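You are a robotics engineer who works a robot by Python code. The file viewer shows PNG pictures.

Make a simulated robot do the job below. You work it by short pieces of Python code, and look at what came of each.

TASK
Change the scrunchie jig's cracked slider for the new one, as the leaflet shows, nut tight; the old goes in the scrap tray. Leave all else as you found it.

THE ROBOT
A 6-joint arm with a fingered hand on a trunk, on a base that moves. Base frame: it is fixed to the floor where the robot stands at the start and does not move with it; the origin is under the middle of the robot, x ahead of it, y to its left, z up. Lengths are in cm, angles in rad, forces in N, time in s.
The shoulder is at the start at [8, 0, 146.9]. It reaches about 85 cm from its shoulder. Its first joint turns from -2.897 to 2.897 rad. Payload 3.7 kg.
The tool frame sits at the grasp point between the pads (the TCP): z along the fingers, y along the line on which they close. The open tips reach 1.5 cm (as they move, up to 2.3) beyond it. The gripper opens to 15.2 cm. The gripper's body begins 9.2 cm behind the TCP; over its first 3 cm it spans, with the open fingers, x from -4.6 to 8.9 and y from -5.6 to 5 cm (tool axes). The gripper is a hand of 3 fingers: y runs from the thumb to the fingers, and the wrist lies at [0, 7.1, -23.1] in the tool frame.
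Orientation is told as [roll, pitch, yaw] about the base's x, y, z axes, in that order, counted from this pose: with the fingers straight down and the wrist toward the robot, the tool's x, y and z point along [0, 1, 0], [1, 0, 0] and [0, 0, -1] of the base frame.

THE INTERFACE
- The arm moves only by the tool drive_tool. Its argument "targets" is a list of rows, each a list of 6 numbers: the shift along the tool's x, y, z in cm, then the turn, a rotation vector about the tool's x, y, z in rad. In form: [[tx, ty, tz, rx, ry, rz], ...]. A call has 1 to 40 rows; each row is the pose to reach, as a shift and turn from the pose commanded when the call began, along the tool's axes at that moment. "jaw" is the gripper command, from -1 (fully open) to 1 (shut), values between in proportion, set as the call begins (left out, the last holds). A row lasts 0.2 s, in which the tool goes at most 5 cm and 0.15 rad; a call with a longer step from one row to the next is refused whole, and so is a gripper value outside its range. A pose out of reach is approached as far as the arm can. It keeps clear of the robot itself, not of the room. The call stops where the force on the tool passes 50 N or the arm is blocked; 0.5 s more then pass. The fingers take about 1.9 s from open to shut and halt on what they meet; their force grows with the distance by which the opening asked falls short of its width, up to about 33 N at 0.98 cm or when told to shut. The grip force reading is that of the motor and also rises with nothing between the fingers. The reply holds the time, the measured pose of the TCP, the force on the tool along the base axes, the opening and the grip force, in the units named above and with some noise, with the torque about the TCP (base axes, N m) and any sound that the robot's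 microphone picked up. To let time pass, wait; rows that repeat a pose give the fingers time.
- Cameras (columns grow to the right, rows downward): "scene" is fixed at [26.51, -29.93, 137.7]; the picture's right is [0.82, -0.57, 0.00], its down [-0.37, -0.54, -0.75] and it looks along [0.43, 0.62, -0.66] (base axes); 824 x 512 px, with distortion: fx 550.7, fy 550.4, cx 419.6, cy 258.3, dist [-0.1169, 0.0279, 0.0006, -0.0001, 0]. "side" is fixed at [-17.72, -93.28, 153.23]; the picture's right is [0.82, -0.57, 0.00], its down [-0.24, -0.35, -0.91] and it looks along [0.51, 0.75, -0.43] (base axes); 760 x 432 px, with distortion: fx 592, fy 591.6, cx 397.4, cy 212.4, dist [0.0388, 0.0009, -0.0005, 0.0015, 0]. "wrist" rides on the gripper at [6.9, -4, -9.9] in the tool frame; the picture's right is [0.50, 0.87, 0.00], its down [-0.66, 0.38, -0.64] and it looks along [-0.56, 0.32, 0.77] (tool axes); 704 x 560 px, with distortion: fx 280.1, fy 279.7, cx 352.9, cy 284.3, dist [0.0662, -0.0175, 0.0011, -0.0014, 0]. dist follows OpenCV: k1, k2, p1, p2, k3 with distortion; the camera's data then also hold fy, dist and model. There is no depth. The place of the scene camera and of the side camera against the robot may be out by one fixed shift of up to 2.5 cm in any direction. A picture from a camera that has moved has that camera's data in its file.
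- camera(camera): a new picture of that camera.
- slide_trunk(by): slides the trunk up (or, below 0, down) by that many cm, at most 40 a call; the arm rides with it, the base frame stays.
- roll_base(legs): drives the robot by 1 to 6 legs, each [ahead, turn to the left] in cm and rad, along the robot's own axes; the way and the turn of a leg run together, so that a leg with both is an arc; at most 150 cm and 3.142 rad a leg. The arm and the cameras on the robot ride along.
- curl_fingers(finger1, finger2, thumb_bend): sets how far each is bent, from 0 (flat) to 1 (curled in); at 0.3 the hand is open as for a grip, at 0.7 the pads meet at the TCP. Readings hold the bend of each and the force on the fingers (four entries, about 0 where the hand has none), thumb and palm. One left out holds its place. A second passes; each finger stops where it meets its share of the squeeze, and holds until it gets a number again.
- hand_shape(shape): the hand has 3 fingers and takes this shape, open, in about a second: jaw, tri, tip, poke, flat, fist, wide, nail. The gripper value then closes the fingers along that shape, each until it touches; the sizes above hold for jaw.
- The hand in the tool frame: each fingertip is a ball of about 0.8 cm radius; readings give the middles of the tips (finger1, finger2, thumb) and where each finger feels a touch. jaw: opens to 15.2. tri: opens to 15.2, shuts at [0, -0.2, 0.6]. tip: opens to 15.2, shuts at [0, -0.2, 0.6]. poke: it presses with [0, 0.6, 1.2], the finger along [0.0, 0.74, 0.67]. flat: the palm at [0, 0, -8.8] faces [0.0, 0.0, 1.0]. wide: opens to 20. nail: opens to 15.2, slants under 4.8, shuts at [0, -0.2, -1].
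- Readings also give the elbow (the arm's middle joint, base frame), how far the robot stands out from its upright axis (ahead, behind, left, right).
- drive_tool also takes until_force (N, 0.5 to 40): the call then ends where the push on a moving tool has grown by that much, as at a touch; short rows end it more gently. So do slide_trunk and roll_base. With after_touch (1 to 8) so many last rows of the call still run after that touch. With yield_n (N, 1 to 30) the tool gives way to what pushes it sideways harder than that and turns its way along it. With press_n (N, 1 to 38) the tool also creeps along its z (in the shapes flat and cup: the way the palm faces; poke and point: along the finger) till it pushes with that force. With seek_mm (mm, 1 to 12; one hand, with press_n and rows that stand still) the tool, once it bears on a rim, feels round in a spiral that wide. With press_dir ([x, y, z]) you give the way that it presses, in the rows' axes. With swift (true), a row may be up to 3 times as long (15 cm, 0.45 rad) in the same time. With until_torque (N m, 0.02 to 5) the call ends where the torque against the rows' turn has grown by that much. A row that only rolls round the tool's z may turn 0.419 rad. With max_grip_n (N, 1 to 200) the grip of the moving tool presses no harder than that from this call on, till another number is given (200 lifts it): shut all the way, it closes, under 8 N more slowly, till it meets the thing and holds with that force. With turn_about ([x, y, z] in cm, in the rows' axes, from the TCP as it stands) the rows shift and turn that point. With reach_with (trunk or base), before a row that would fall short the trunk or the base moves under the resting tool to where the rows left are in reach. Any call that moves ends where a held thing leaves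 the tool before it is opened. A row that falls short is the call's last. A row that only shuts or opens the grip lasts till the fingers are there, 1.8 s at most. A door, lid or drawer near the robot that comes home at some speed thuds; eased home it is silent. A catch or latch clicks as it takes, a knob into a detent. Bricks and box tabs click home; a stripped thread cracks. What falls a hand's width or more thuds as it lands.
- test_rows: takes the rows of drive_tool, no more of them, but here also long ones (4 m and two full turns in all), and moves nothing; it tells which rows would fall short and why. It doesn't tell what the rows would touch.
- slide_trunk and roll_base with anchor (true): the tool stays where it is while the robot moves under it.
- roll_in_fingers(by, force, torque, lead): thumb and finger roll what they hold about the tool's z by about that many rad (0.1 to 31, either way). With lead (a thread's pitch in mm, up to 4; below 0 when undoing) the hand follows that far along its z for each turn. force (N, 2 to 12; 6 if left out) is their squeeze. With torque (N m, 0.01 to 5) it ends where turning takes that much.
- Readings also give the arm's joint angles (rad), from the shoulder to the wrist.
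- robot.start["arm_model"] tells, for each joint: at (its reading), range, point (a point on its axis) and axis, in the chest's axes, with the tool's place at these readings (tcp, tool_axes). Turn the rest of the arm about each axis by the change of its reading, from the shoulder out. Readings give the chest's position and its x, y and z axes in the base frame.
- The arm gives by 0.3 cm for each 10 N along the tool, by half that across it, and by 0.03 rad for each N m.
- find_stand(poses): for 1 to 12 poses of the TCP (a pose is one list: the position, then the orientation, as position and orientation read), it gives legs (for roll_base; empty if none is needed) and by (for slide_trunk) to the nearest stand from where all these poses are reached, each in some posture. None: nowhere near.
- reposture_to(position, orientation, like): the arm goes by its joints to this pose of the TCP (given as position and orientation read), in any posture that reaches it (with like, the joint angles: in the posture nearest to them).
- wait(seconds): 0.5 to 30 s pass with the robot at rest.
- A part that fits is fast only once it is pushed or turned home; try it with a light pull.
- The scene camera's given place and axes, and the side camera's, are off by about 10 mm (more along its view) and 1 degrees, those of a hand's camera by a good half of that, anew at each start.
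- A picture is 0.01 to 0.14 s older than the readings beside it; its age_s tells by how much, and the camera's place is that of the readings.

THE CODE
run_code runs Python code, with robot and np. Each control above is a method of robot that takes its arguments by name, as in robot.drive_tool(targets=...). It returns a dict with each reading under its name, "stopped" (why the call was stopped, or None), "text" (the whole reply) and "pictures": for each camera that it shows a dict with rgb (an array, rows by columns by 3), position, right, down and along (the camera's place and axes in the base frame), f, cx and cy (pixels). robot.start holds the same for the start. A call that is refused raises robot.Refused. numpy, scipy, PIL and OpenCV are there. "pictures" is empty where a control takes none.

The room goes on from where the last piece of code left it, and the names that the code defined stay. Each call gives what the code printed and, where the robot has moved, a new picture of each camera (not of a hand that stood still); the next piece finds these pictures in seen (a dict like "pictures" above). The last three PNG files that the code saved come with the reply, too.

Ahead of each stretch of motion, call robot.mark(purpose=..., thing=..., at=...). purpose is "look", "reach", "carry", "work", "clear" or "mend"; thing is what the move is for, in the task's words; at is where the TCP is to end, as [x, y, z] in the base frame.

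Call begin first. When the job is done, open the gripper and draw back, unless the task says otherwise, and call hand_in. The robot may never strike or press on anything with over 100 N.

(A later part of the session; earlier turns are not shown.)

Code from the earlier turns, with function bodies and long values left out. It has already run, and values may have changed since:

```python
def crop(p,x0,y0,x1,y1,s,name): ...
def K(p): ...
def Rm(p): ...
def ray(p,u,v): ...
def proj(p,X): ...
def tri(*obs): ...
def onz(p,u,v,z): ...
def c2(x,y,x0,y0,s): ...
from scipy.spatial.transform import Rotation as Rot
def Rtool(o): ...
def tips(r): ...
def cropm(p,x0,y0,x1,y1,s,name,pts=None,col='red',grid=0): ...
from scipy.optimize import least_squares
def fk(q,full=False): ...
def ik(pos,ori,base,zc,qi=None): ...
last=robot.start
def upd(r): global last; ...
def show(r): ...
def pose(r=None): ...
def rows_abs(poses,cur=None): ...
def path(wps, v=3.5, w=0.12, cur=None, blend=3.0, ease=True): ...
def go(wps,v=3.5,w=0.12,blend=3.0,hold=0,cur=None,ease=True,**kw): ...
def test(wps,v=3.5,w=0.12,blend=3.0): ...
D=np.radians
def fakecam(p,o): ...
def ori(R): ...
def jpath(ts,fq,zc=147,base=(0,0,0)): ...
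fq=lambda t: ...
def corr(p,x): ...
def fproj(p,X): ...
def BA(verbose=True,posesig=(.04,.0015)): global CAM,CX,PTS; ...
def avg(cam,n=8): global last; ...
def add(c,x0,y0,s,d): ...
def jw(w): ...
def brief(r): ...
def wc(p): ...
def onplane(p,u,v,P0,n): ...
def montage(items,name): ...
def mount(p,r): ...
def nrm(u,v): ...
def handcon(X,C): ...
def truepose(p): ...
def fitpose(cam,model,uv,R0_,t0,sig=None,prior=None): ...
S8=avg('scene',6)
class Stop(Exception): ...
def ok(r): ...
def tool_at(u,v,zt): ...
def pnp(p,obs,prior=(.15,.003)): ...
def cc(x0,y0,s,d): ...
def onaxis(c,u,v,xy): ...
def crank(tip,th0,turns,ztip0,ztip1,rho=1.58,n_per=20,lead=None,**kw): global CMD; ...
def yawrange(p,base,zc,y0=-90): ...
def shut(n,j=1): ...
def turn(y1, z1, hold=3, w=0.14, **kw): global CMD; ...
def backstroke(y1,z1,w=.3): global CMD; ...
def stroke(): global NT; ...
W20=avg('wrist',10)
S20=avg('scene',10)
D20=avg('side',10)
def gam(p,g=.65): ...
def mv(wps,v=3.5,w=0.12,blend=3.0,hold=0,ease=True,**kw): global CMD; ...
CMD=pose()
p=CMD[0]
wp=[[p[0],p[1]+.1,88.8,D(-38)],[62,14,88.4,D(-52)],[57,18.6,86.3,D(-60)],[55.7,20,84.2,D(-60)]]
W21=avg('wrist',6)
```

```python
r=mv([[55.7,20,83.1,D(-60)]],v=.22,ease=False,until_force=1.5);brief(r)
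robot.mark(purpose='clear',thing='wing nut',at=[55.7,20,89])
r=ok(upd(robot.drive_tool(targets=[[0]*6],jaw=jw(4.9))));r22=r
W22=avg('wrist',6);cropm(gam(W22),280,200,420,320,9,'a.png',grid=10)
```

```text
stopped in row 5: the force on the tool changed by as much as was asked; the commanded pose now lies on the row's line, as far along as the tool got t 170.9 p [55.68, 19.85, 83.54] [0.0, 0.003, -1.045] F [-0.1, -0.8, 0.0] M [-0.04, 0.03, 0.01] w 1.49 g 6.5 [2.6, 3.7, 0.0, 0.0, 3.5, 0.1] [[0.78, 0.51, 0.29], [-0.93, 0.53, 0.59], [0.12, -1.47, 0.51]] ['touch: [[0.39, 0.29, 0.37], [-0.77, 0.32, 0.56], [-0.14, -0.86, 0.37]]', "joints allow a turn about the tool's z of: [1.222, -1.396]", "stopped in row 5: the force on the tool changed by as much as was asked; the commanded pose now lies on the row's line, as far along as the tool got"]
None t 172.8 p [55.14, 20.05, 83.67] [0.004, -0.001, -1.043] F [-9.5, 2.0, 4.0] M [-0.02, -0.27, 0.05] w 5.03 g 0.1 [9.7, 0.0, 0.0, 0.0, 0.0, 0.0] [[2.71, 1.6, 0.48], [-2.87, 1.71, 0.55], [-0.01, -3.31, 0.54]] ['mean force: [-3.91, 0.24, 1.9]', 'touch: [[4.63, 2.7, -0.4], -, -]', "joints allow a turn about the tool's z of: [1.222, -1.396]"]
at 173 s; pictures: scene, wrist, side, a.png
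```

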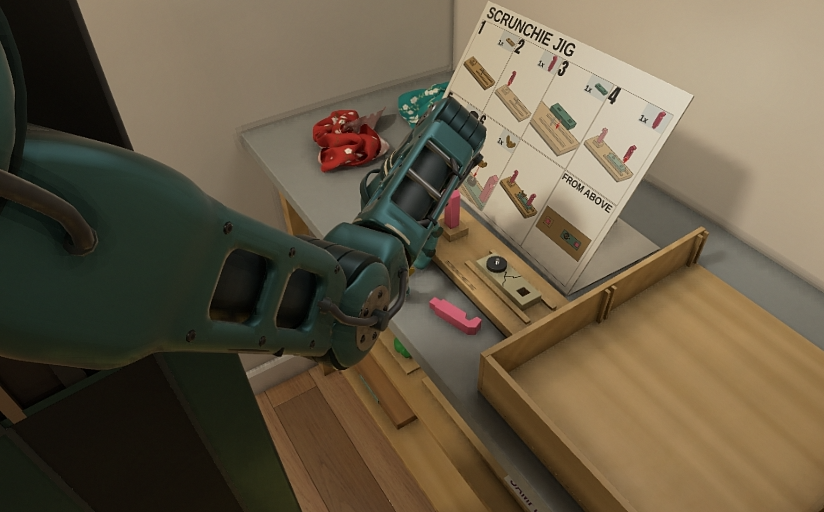

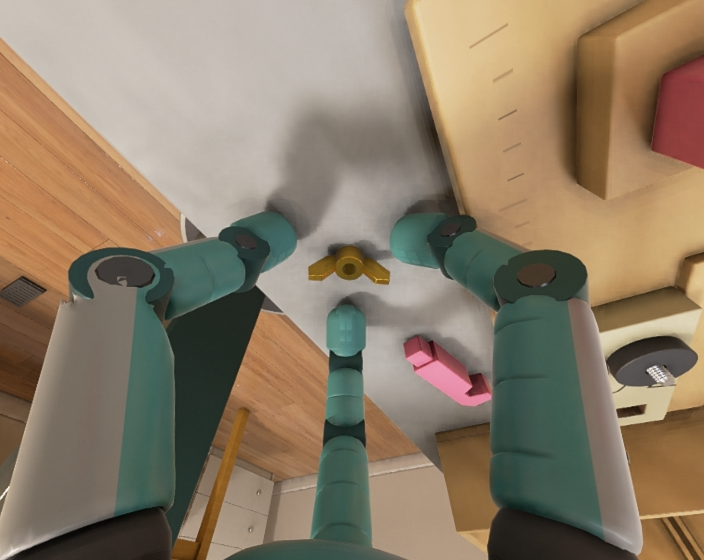

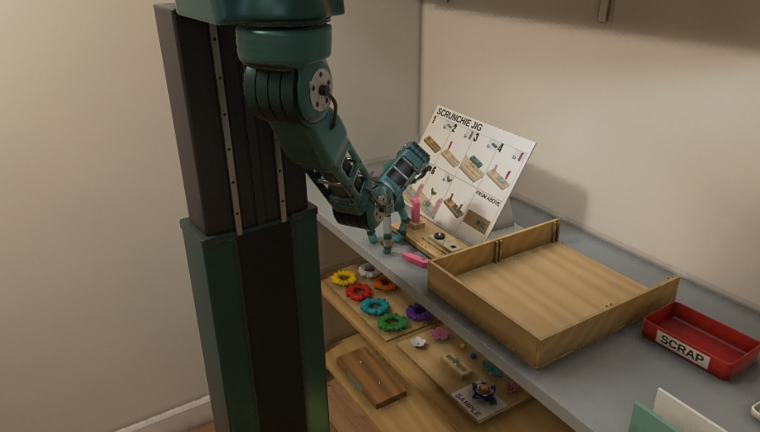

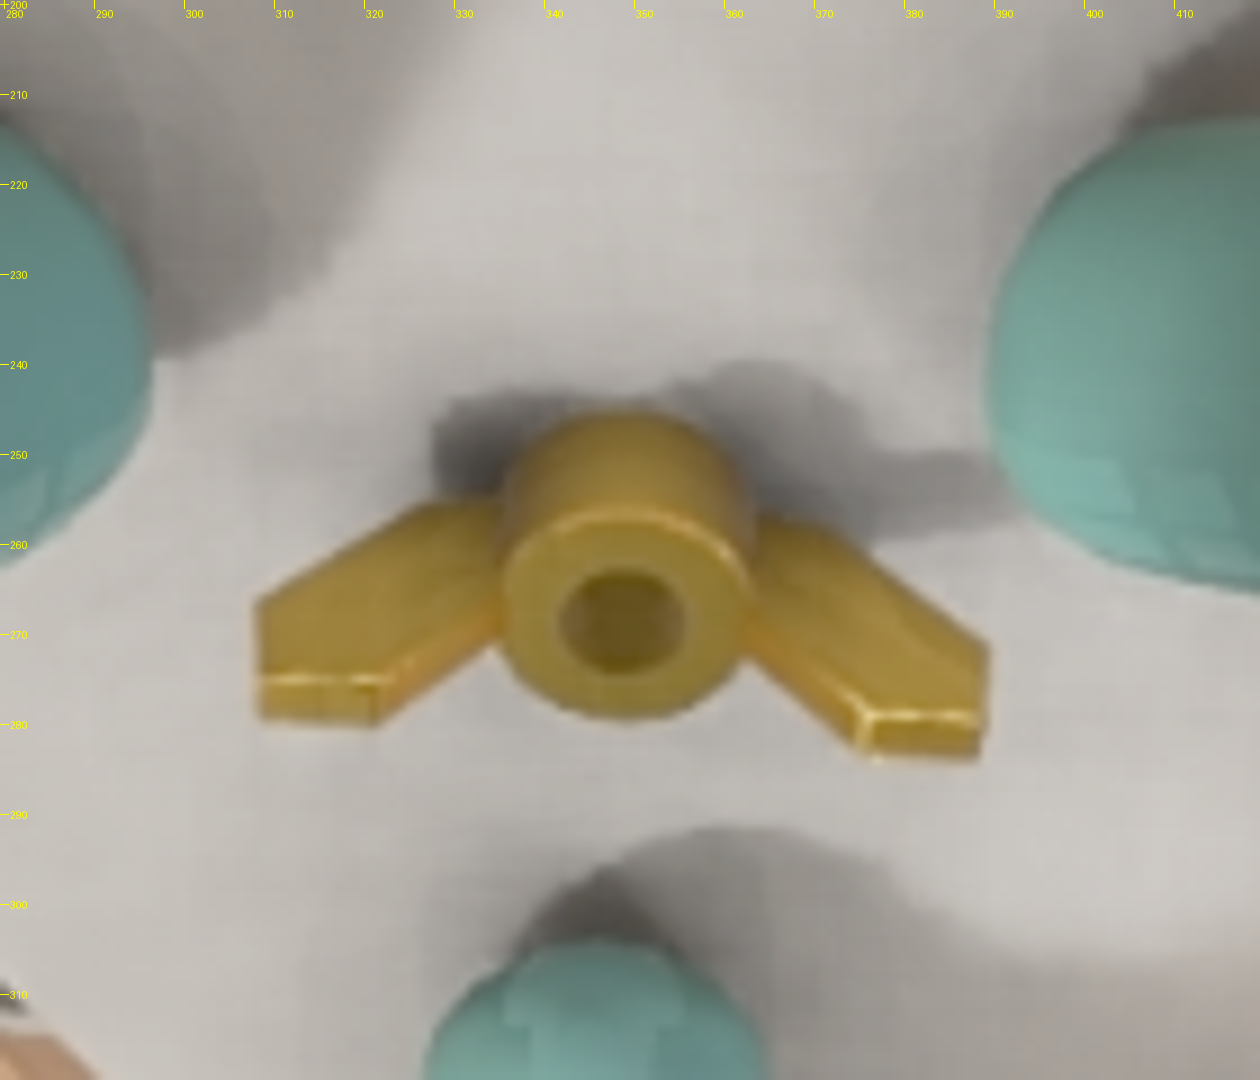

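```python
CMD=(np.array([55.68,19.85,83.54]),np.array([0,0.001,-1.045]))
r=ok(mv([[55.1,19.95,84.6,D(-60)],[55.1,19.95,88,D(-66)],[58.5,15,92.5,D(-88)],[64.5,11.2,92.5,D(-105)]],v=2.6,blend=2.5));r23=r
W23=avg('wrist',6);S23=avg('scene',8);cropm(W23,60,60,620,380,2.5,'a.png',grid=20)
montage([(S8,395,175,570,345,4),(S23,395,175,570,345,4)],'b.png')
```

```text
None t 175.1 p [64.52, 11.25, 92.65] [-0.005, 0.003, -1.84] F [0.4, -0.3, 0.1] M [-0.02, -0.03, 0.0] w 4.93 g 0.0 [0.0, 0.0, 0.0, 0.0, 0.0, 0.0] [[2.86, 1.66, 0.72], [-2.87, 1.71, 0.55], [-0.01, -3.31, 0.54]] ["joints allow a turn about the tool's z of: [0.698, -0.873]"]
at 175 s; pictures: scene, wrist, side, a.png, t.png, b.png
```

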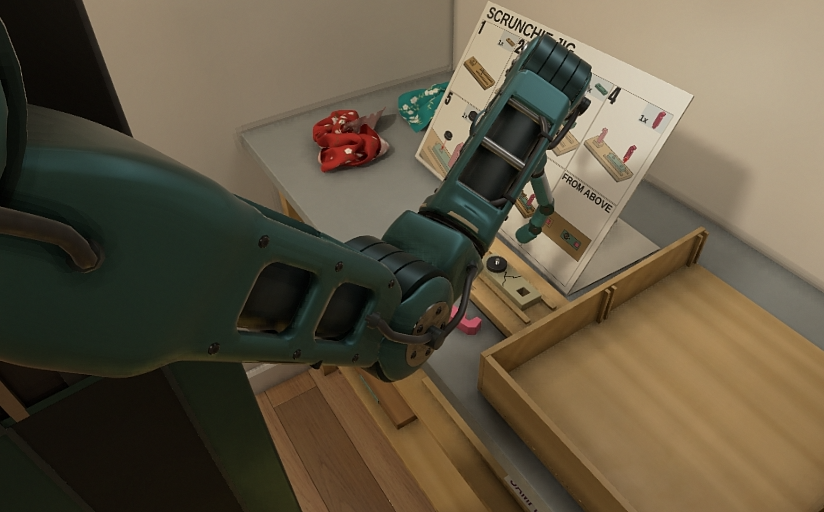

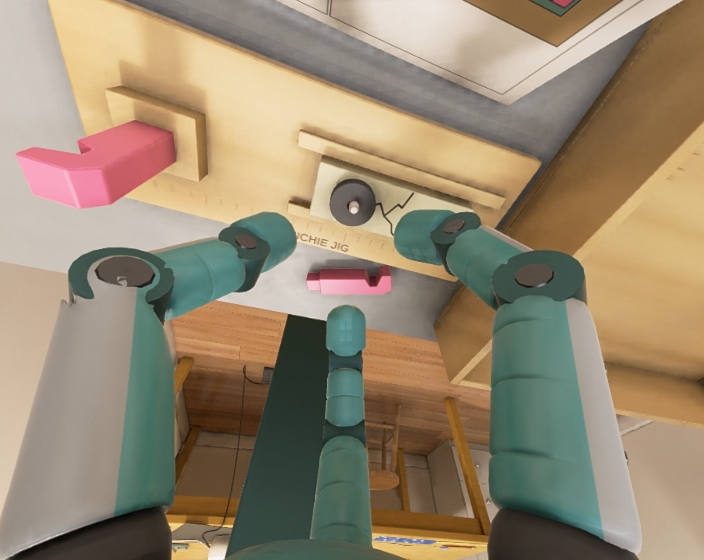

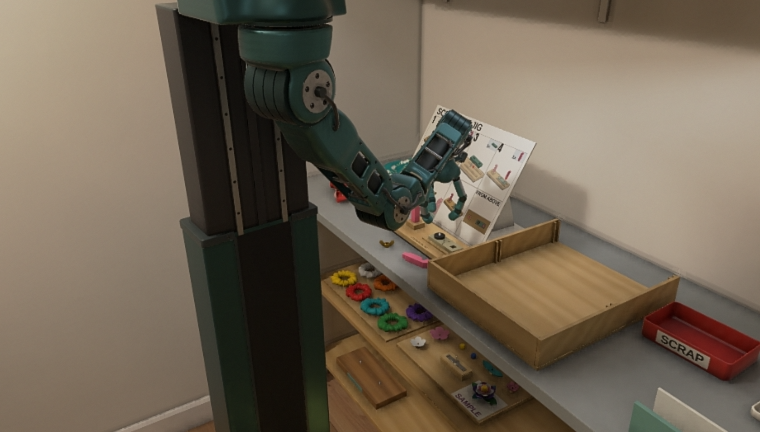

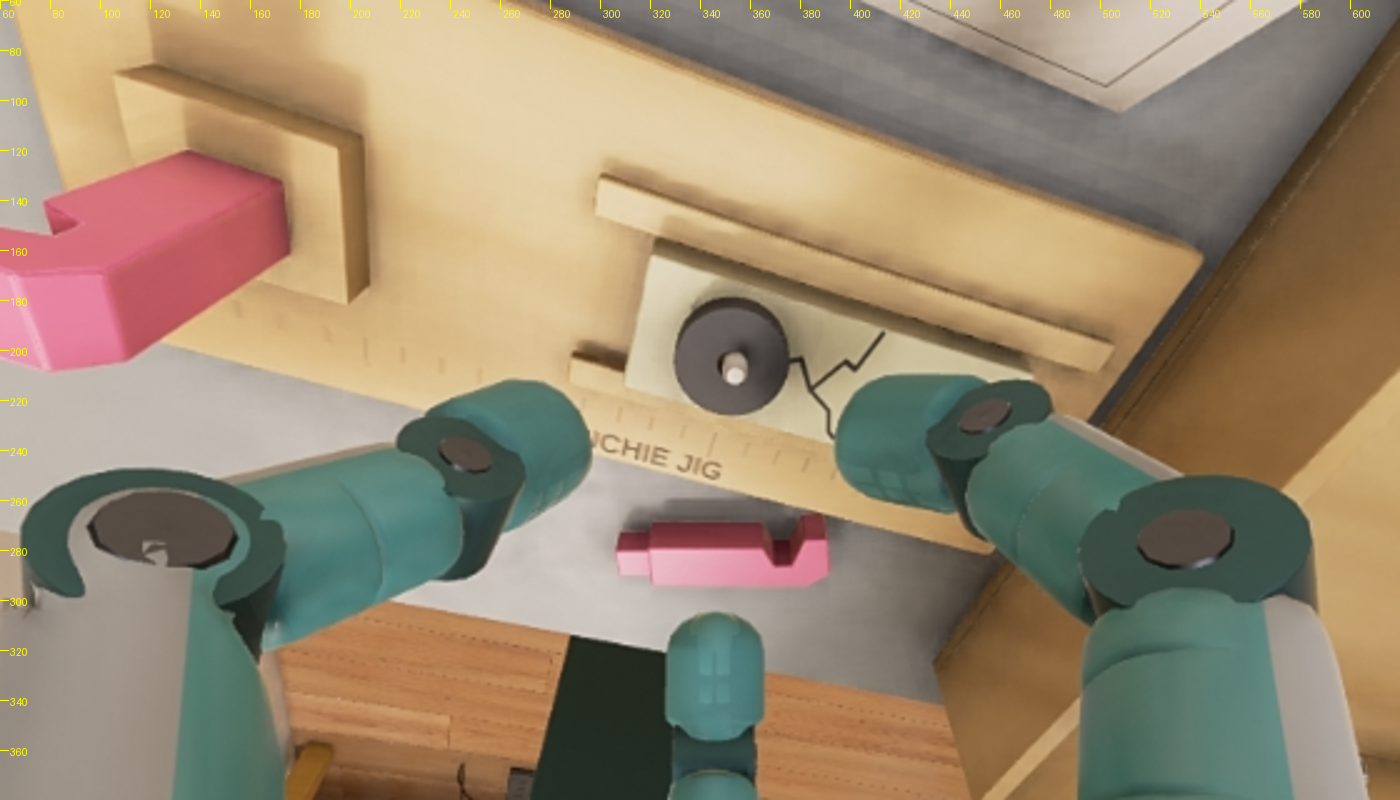

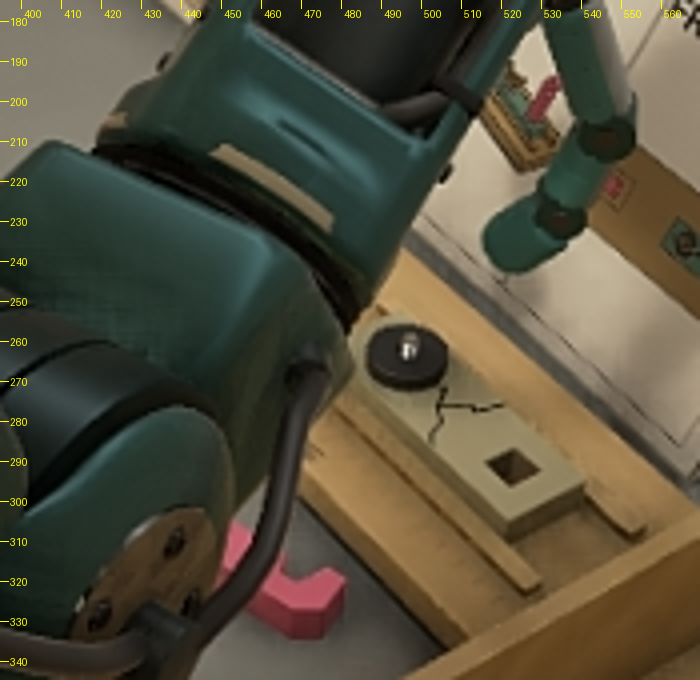

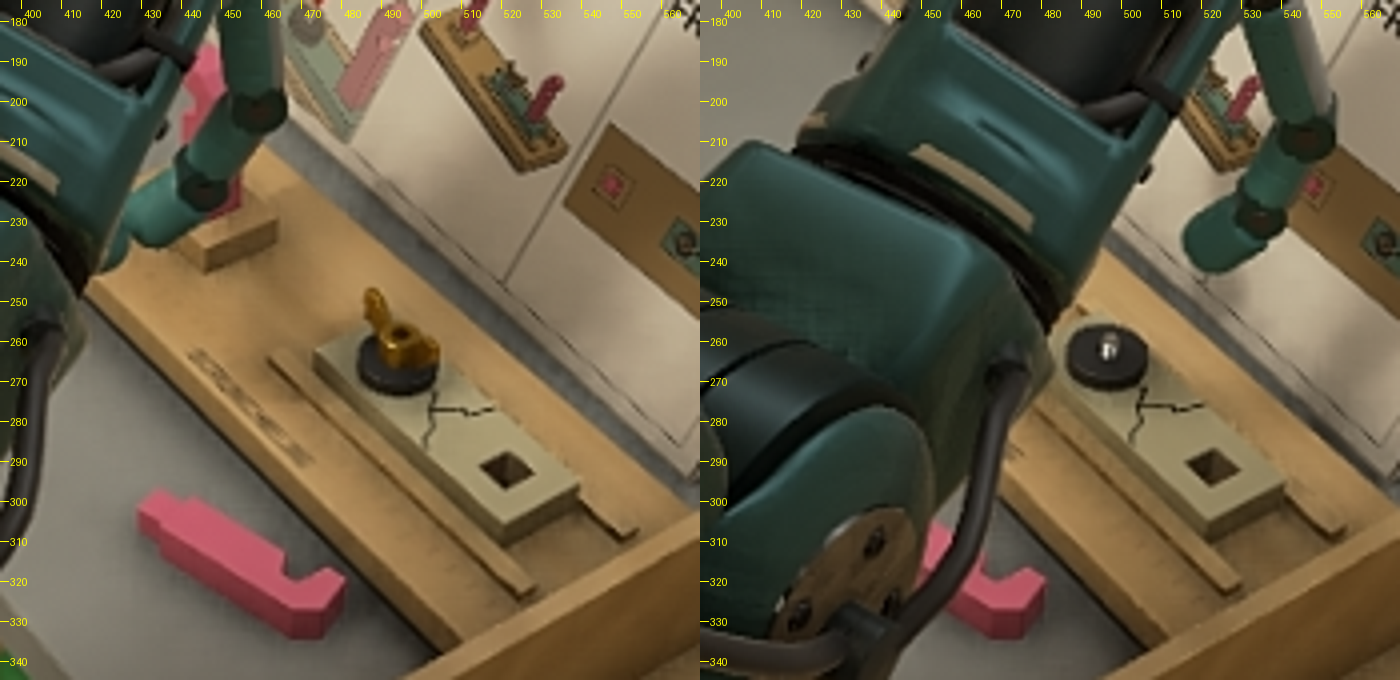

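```python
cropm(W23,280,120,550,290,5.5,'a.png',grid=10);cropm(S23,470,240,570,340,11,'b.png',grid=10);cropm(gam(W23),320,170,390,235,14,'c.png',grid=10)
```

```text
at 175 s; pictures: a.png, b.png, c.png
```

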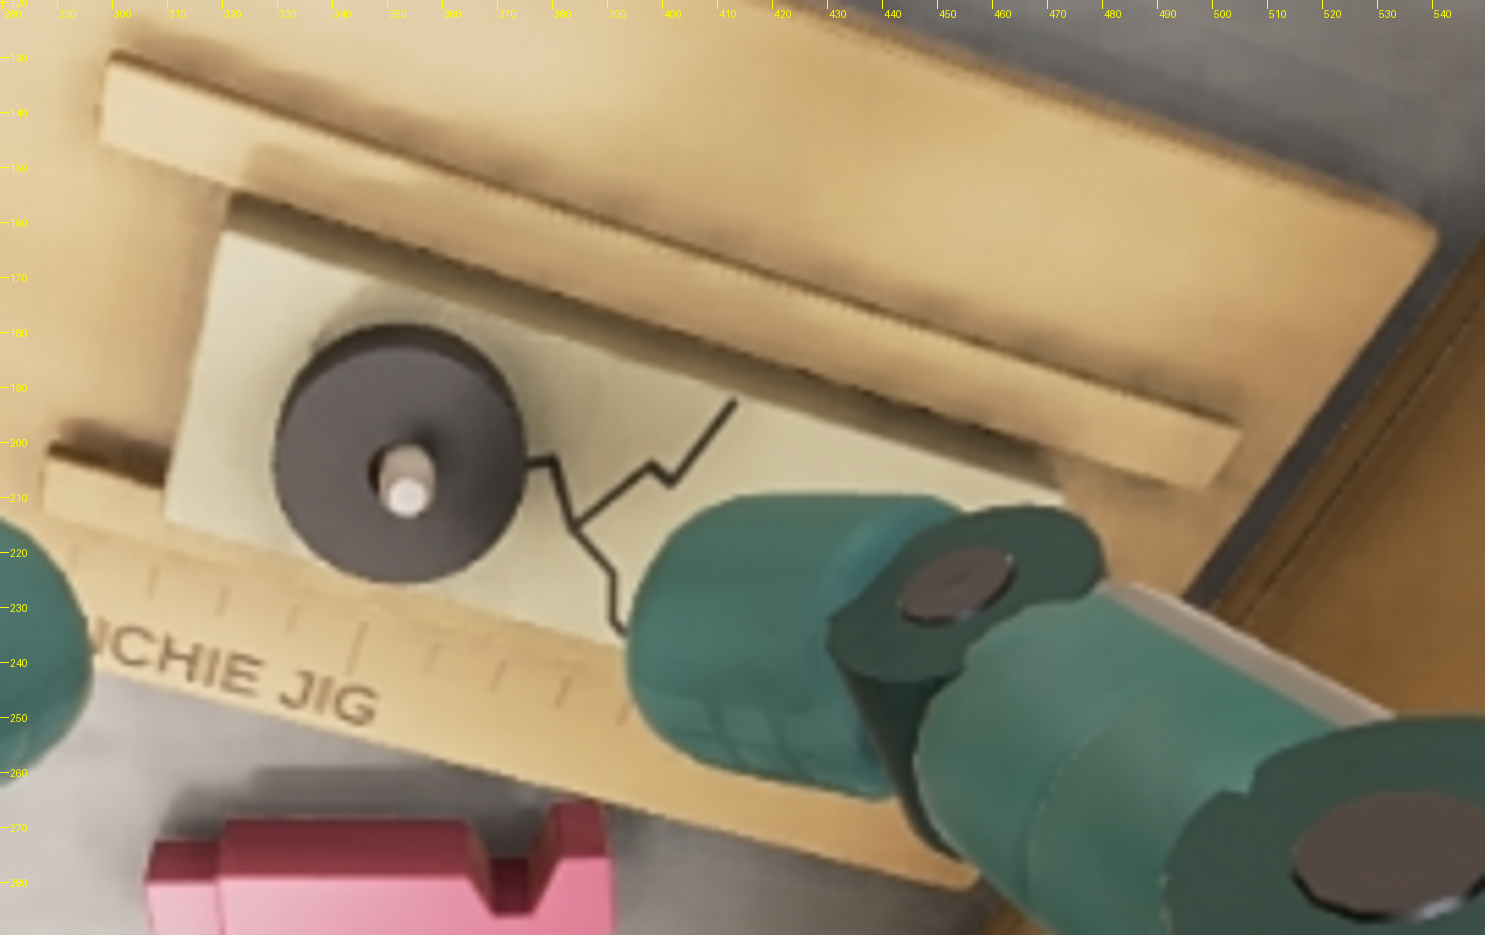

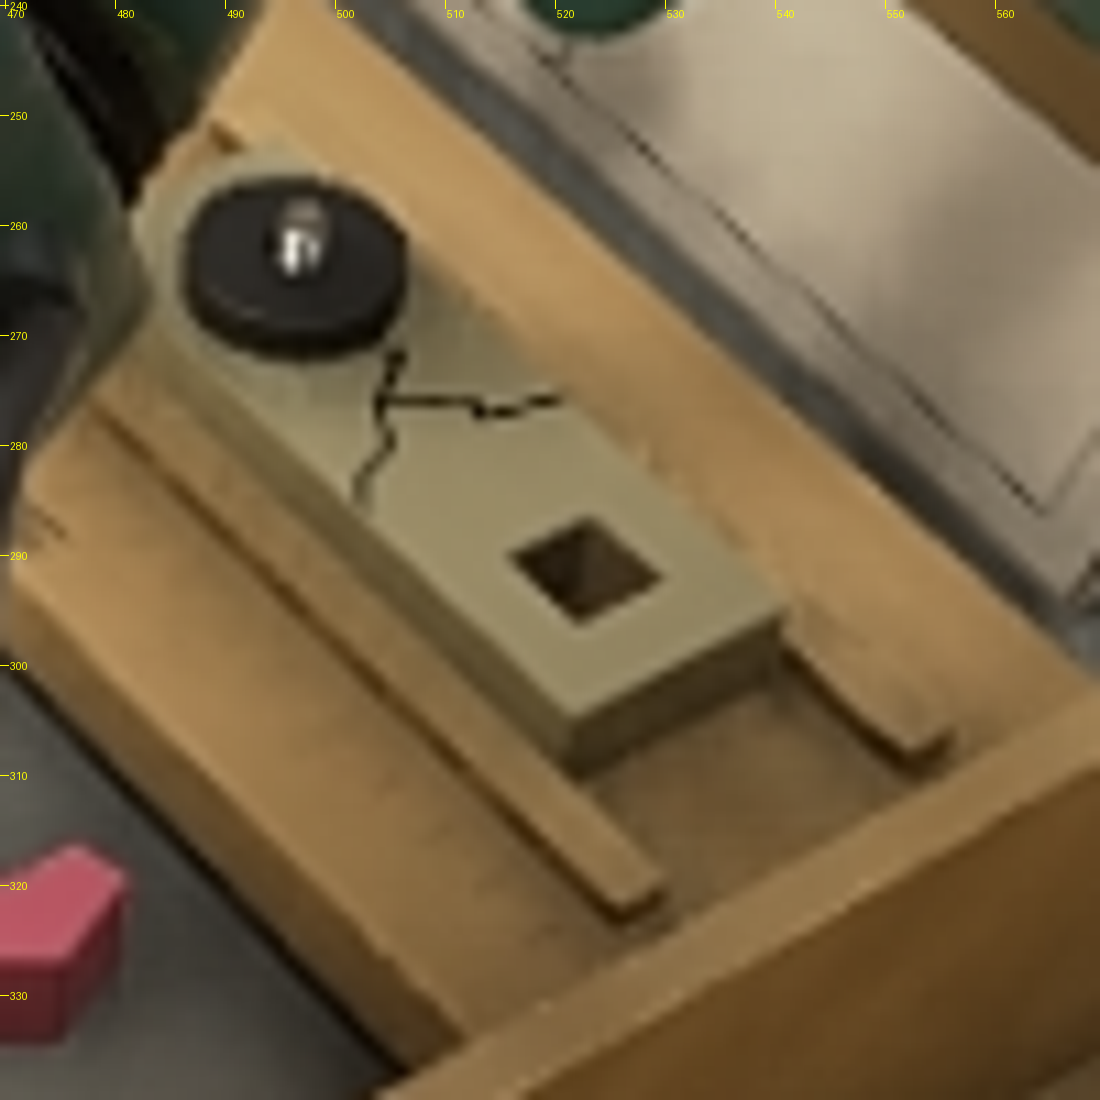

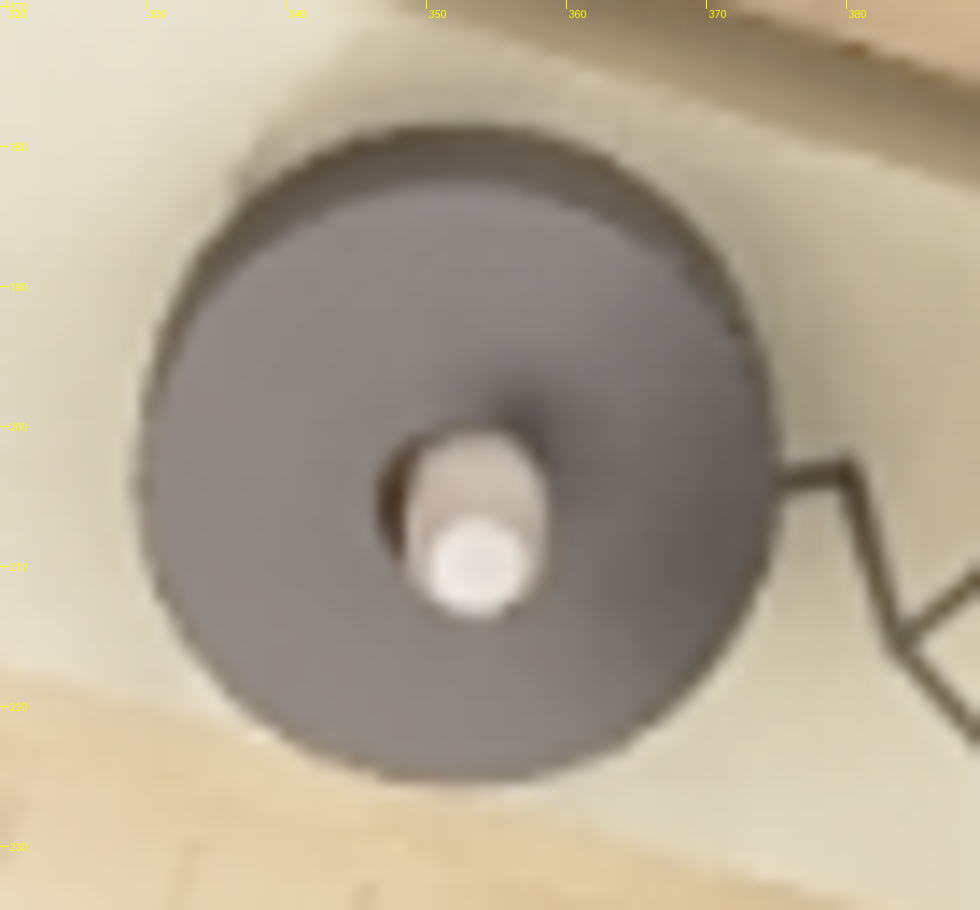

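```python
PTS0={k:v.copy() for k,v in PTS.items()}
JIGN=[n for n in PTS if n[:2] in('sl','so','bd','cr','ra','st') or n=='nut' or n[:2]=='p2']
def jigfit(views,J0=(0,0,0)):
    c0=PTS0['stud']
    def tf(X,j): return (np.array(X)-c0)@Rot.from_euler('z',j[2]).as_matrix().T+c0+[j[0],j[1],0]
    def f(x):
        r=[]
        for i,(c,obs,wrist) in enumerate(views):
            y=x[3+6*i:9+6*i];cam=corr(c,y)
            X=np.array([tf(PTS0[n],x[:3]) if n in JIGN else PTS0[n] for n in obs])
            r+=list(((fproj(cam,X)-np.array(list(obs.values())))/.6).ravel())+list(y[:3]/(.08 if wrist else .002))+list(y[3:]/(.002 if wrist else 1e-5))
        return np.array(r)
    s=least_squares(f,np.r_[J0,np.zeros(6*len(views))]);print('jig',s.x[:2].round(2),np.degrees(s.x[2]).round(2),'max res',np.abs(s.fun).max().round(1))
    for n in JIGN: PTS[n]=tf(PTS0[n],s.x[:3])
    return s.x[:3],[corr(v[0],s.x[3+6*i:9+6*i]) for i,v in enumerate(views)]
ow=cc(280,120,5.5,{'sl_FL':(224,231),'sl_NL':(164,519),'railFL':(98,139),'railNL':(43,512),'railFR':(1203,492),'crack':(576,527),'crack2':(672,484),'crack3':(736,401),'stud':(407,497),'bdFR':(1439,242),'bdNR':(965,891)})
ow.update(cc(60,60,2.5,{'leafBRin':(1106,86)}))
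os_=cc(470,240,11,{'crack':(381,403),'crack4':(360,503),'so_FL':(588,516),'so_FR':(663,576),'so_NL':(507,558),'so_NR':(580,624),'sl_NR':(567,714),'sl_FR':(787,609),'railN':(617,906),'railFR':(906,752),'stud':(301,212)})
J,(c23,_)=jigfit([(wc(W23),ow,1),(CAM['S'],os_,0)])
YJ=D(-1.25)+J[2];print(PTS['stud'].round(2),np.degrees(YJ),'cam shift',(c23['position']-wc(W23)['position']).round(2))
def circ(c,uvs,z):
    X=np.array([onplane(c,u,v,[0,0,z],[0,0,1])[:2] for u,v in uvs]);s=least_squares(lambda x:np.linalg.norm(X-x[:2],axis=1)-x[2],[*X.mean(0),1]);return s.x.round(2),np.abs(s.fun).max().round(3)
top=[c2(*a,320,170,14) for a in [(455,183),(250,255),(660,243),(137,490),(777,490),(460,784),(230,700),(690,690)]]
for z in (86.1,86.2,86.3): print(z,circ(c23,top,z))
print('bottom',circ(c23,[c2(*a,320,170,14) for a in [(455,122),(260,185),(650,178),(185,280),(725,270)]],85.49))
print('hole',onz(c23,*c2(377,497,320,170,14),86.2),onz(c23,*c2(404,497,320,170,14),86.2),onz(c23,*c2(550,497,320,170,14),86.2))
print(truepose(W23),r23['position'],CMD)
```

```text
jig [ 0.38 -0.03] -1.09 max res 1.2
[65.29 11.17 86.84] -2.3431393351843486 cam shift [0.05 0.09 0.  ]
86.1 (array([65.27, 11.23,  1.37]), np.float64(0.021))
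86.2 (array([65.31, 11.24,  1.37]), np.float64(0.021))
86.3 (array([65.36, 11.25,  1.36]), np.float64(0.021))
bottom (array([65.31, 11.24,  1.36]), np.float64(0.017))
hole [65.24 11.58 86.2 ] [65.27 11.47 86.2 ] [65.43 10.86 86.2 ]
(array([64.4525987 , 11.2449794 , 92.59596575]), array([-0.00386927,  0.00526301, -1.84100593])) [64.52, 11.25, 92.65] (array([64.5, 11.2, 92.5]), array([ 0.        ,  0.        , -1.83259571]))
at 175 s; pictures: none, as the robot has not moved
```

```python
robot.mark(purpose='reach',thing='washer',at=[65.3,11.2,86.8])
r=ok(upd(robot.hand_shape(shape='nail')))
YW=D(-120)+YJ
r=ok(mv([[65.3,11.15,91.5,D(-112)],[65.3,11.15,88.3,YW]],v=.55,w=.06,blend=1,jaw=jw(3.9),hold=1));r24=r
W24=avg('wrist',6);cropm(gam(W24),240,170,450,340,6,'a.png',grid=10);print(truepose(W24))
S24=avg('scene',6);D24=avg('side',6);montage([(gam(S24),455,215,545,295,8),(gam(D24),410,200,470,255,11)],'b.png')
```

```text
None t 176.0 p [64.48, 11.25, 92.64] [-0.002, 0.005, -1.837] F [0.4, 0.8, 0.1] M [-0.02, 0.04, -0.01] w 14.21 g 0.2 [0.0, 0.0, 0.1, 0.0, 0.1, 0.0] [[7.18, 4.1, 0.61], [-7.19, 4.04, 0.7], [0.0, -8.32, 0.61]] []
None t 178.8 p [65.32, 11.26, 88.41] [-0.002, 0.0, -2.134] F [-0.3, -0.8, -0.5] M [0.01, 0.0, 0.03] w 3.99 g 0.0 [0.0, 0.0, 0.0, 0.0, 0.0, 0.0] [[2.38, 1.41, -1.02], [-2.45, 1.42, -1.01], [0.02, -2.93, -0.93]] ["joints allow a turn about the tool's z of: [0.349, -1.745]"]
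(array([65.255341  , 11.316699  , 88.41895066]), array([-1.10477268e-03, -3.22554108e-04, -2.13361301e+00]))
at 179 s; pictures: scene, wrist, side, a.png, t.png, b.png
```

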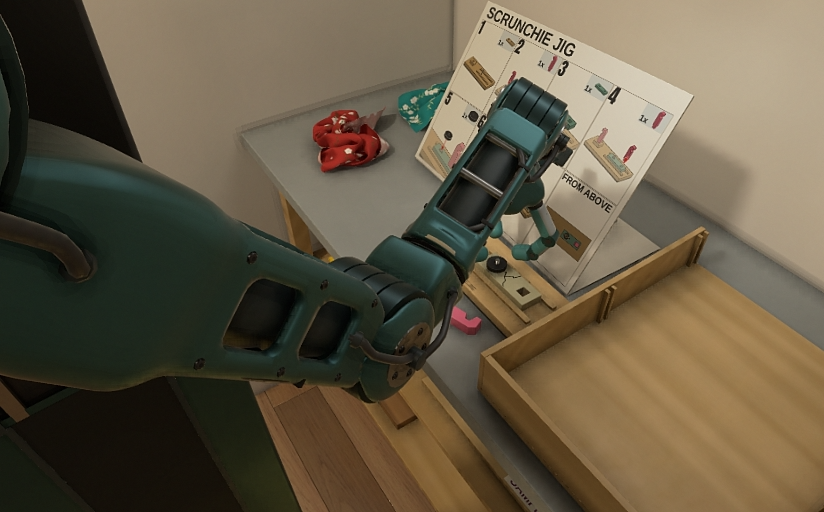

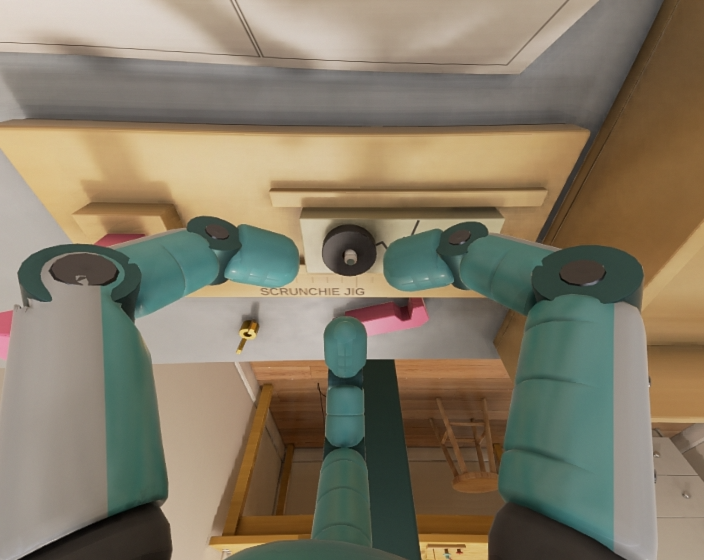

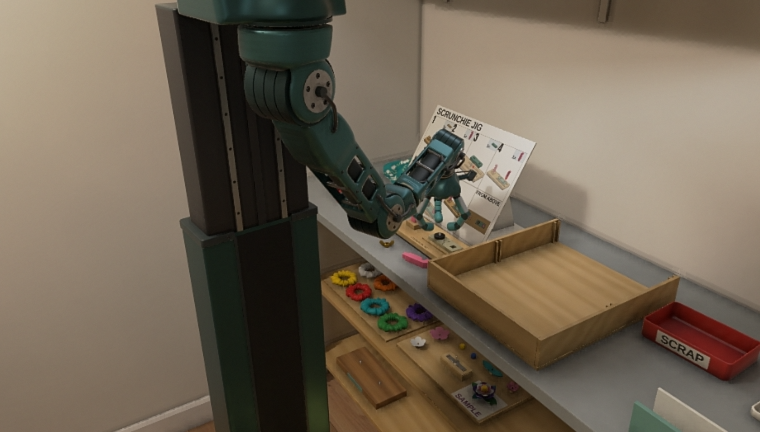

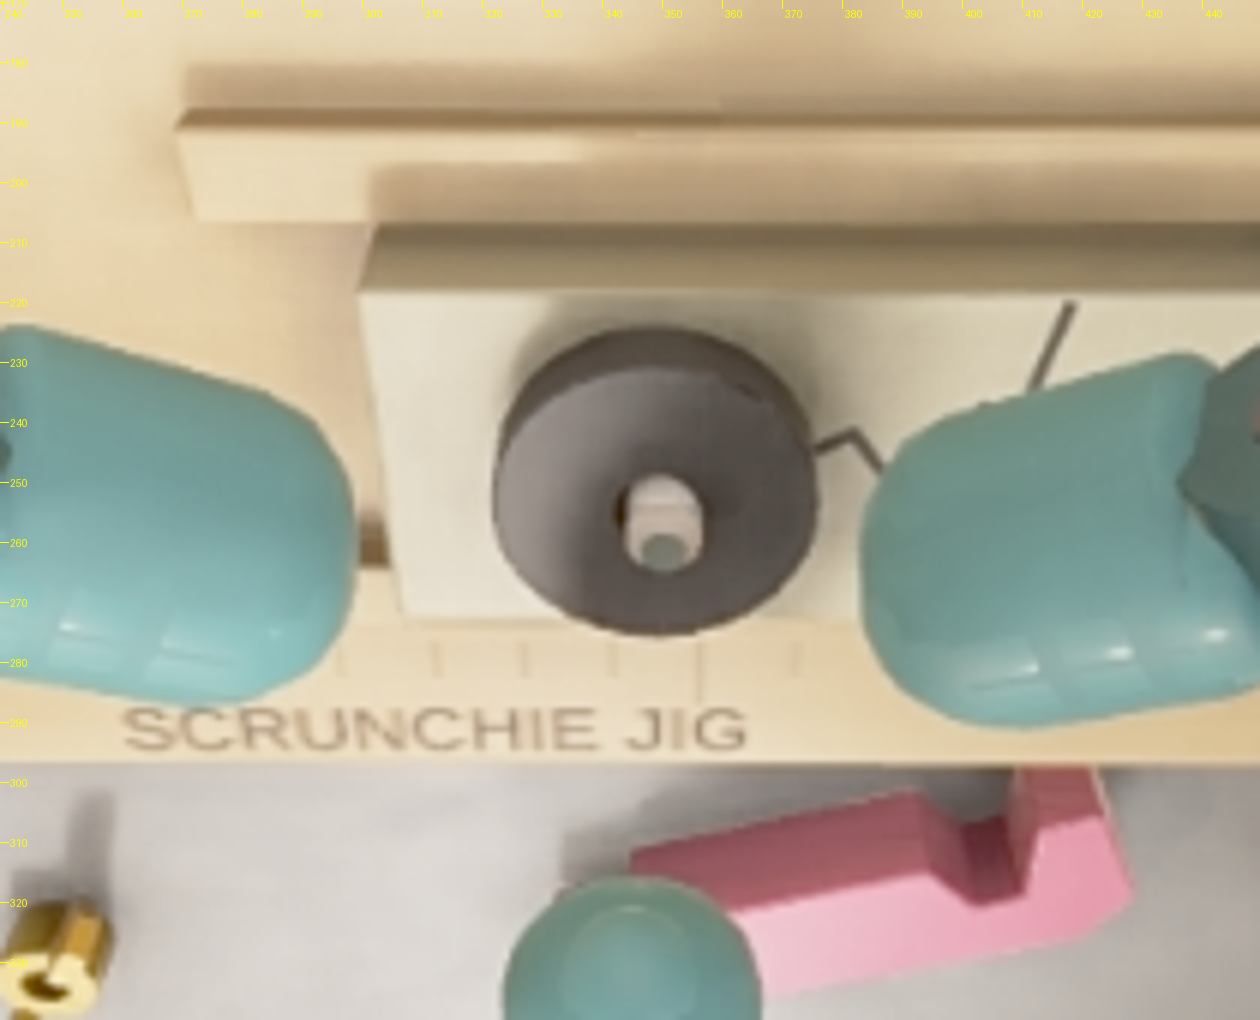

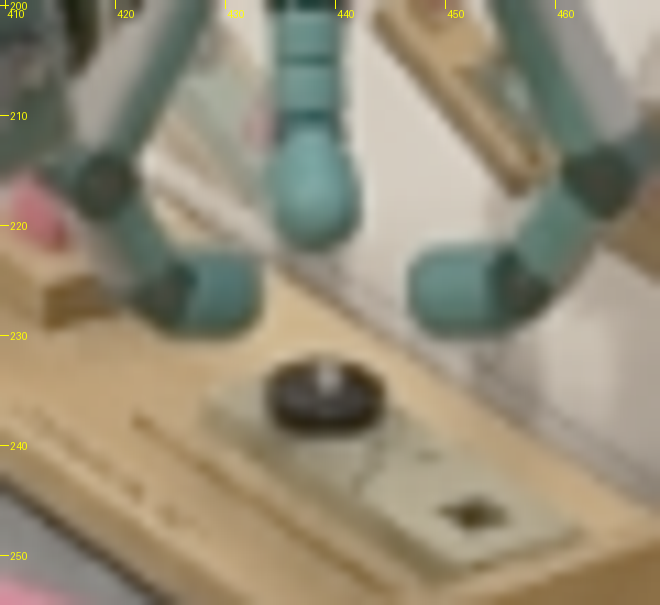

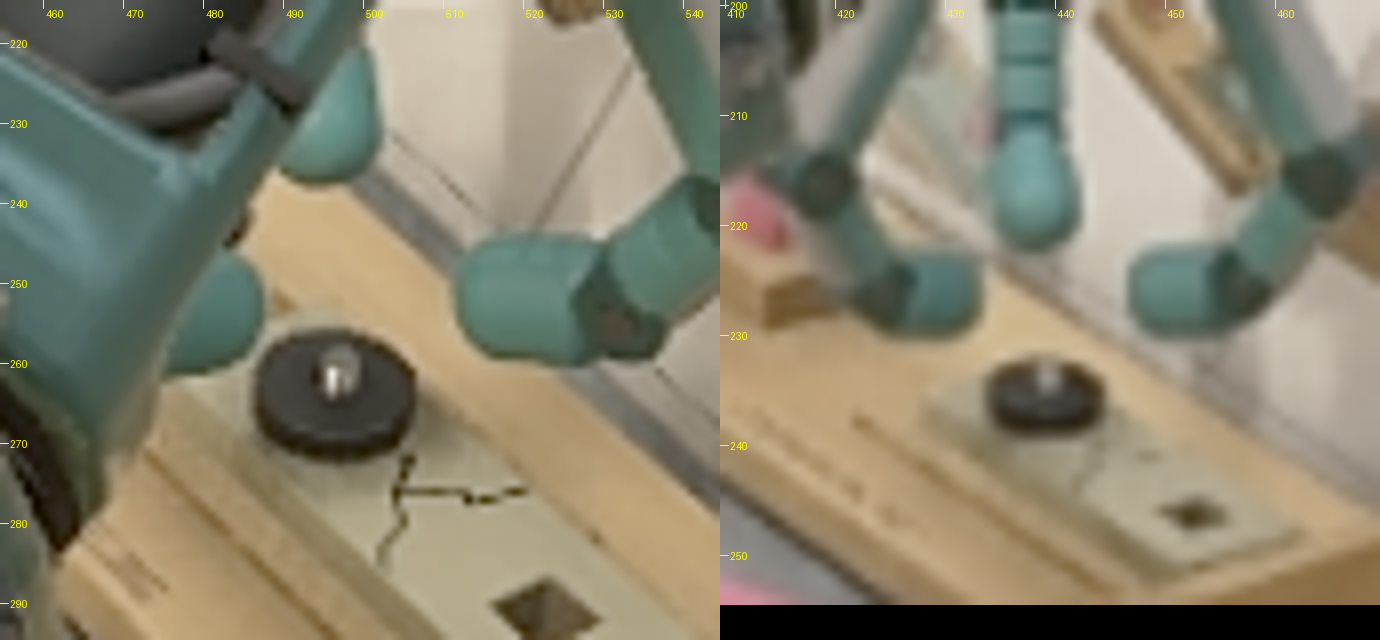

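```python
q=tool_at(*c2(657,497,240,170,6),88.42-86.2);off=Rtool(CMD[1])@q;print(off.round(2))
WX=CMD[0][:2]+off[:2]*[.6,1];print(WX)
r=ok(mv([[*WX,86.4,YW]],v=1.0))
r=mv([[*WX,84.9,YW]],v=.15,ease=False,until_force=2);brief(r);r25=r
W25=avg('wrist',6);cropm(gam(W25),240,190,450,360,6,'a.png',grid=10);print(truepose(W25))
```

```text
[ 0.15 -0.2  -2.22]
[65.39273737 10.95348039]
None t 179.9 p [65.41, 10.98, 86.41] [-0.002, 0.0, -2.134] F [-0.6, 0.5, 0.3] M [-0.02, 0.03, 0.01] w 3.94 g 0.1 [0.1, 0.1, 0.1, 0.0, 0.0, 0.0] [[2.38, 1.41, -1.02], [-2.45, 1.42, -1.01], [0.02, -2.78, -0.92]] ["joints allow a turn about the tool's z of: [0.349, -1.571]"]
stopped in row 10: the force on the tool changed by as much as was asked; the commanded pose now lies on the row's line, as far along as the tool got t 182.4 p [65.46, 11.01, 85.41] [-0.002, 0.0, -2.134] F [0.3, -0.9, 1.9] M [0.03, -0.03, 0.02] w 3.91 g 0.1 [0.2, 0.1, 0.1, 0.1, 1.1, 0.1] [[2.38, 1.41, -1.02], [-2.45, 1.42, -1.01], [0.02, -2.78, -0.92]] ['touch: [-, -, [0.02, -2.79, -0.13]]', "joints allow a turn about the tool's z of: [0.349, -1.571]", "stopped in row 10: the force on the tool changed by as much as was asked; the commanded pose now lies on the row's line, as far along as the tool got"]
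(array([65.54018686, 11.20603113, 85.39374766]), array([-2.43093862e-03,  7.81559801e-04, -2.13399429e+00]))
at 182 s; pictures: scene, wrist, side, a.png
```

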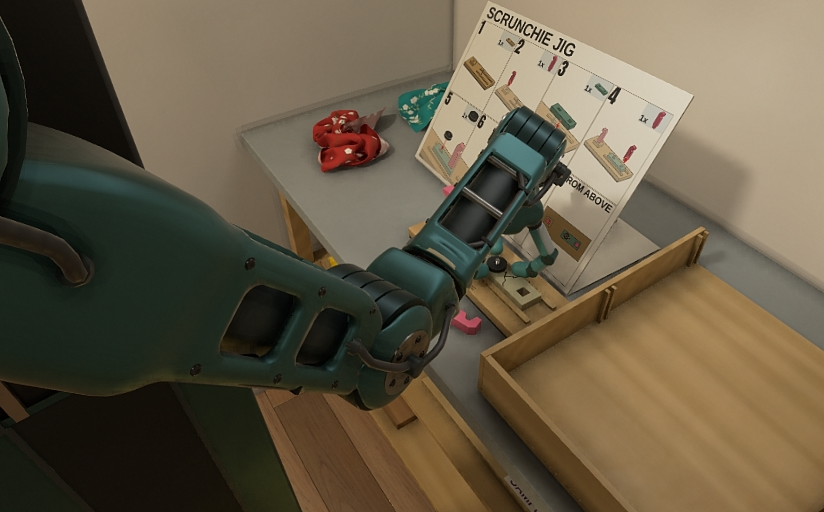

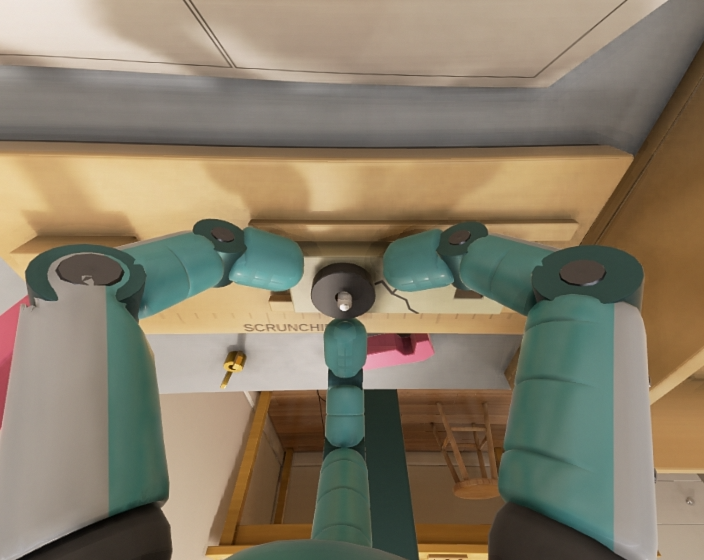

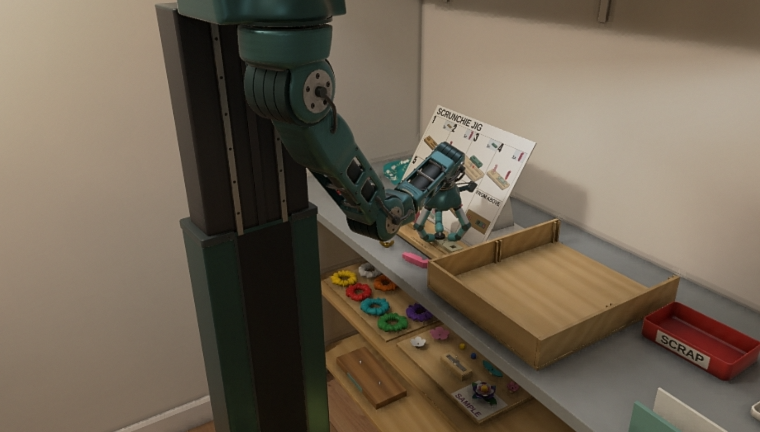

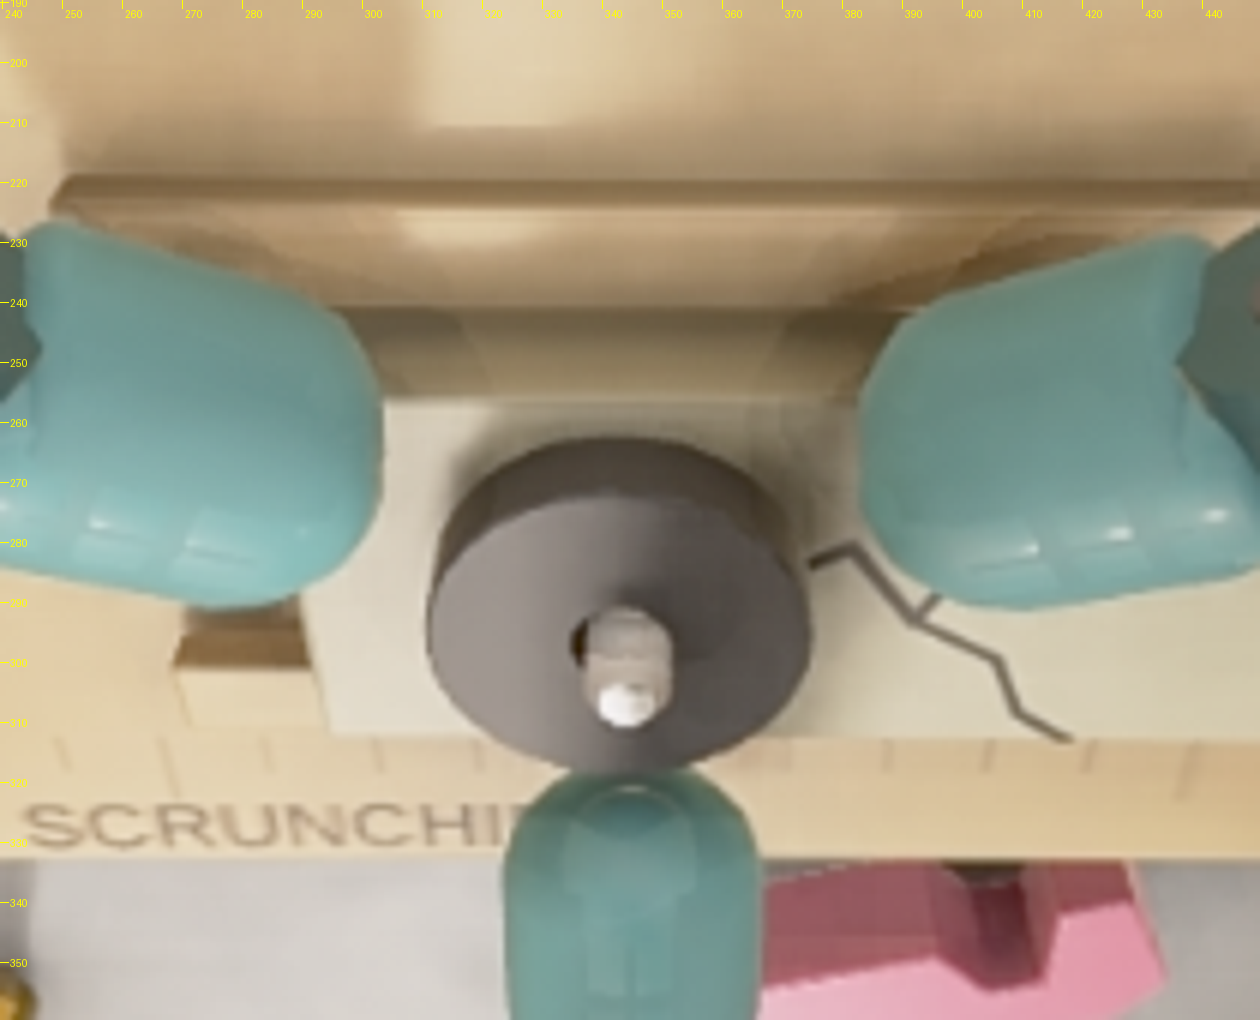

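```python
r=upd(robot.drive_tool(targets=[[0]*6],jaw=1,max_grip_n=5,press_n=3));brief(r);r26=r
W26=avg('wrist',6);cropm(gam(W26),260,210,430,360,7,'a.png',grid=10);print(truepose(W26))
```

```text
None t 183.7 p [65.41, 10.98, 85.26] [-0.001, 0.0, -2.134] F [-1.3, -0.5, 2.3] M [0.02, -0.01, 0.01] w 2.54 g 4.5 [4.5, 4.9, 0.0, 0.0, 2.6, 0.0] [[1.58, 1.06, -1.09], [-1.8, 1.08, -1.1], [0.02, -1.99, -1.11]] ['touch: [[1.35, 0.71, -0.79], [-1.32, 0.74, -0.87], [0.12, -1.53, -0.85]]', "joints allow a turn about the tool's z of: [0.349, -1.571]"]
(array([65.32189673, 10.99114947, 85.39575855]), array([-2.34390642e-04,  1.46907436e-03, -2.13286362e+00]))
at 184 s; pictures: scene, wrist, side, a.png
```

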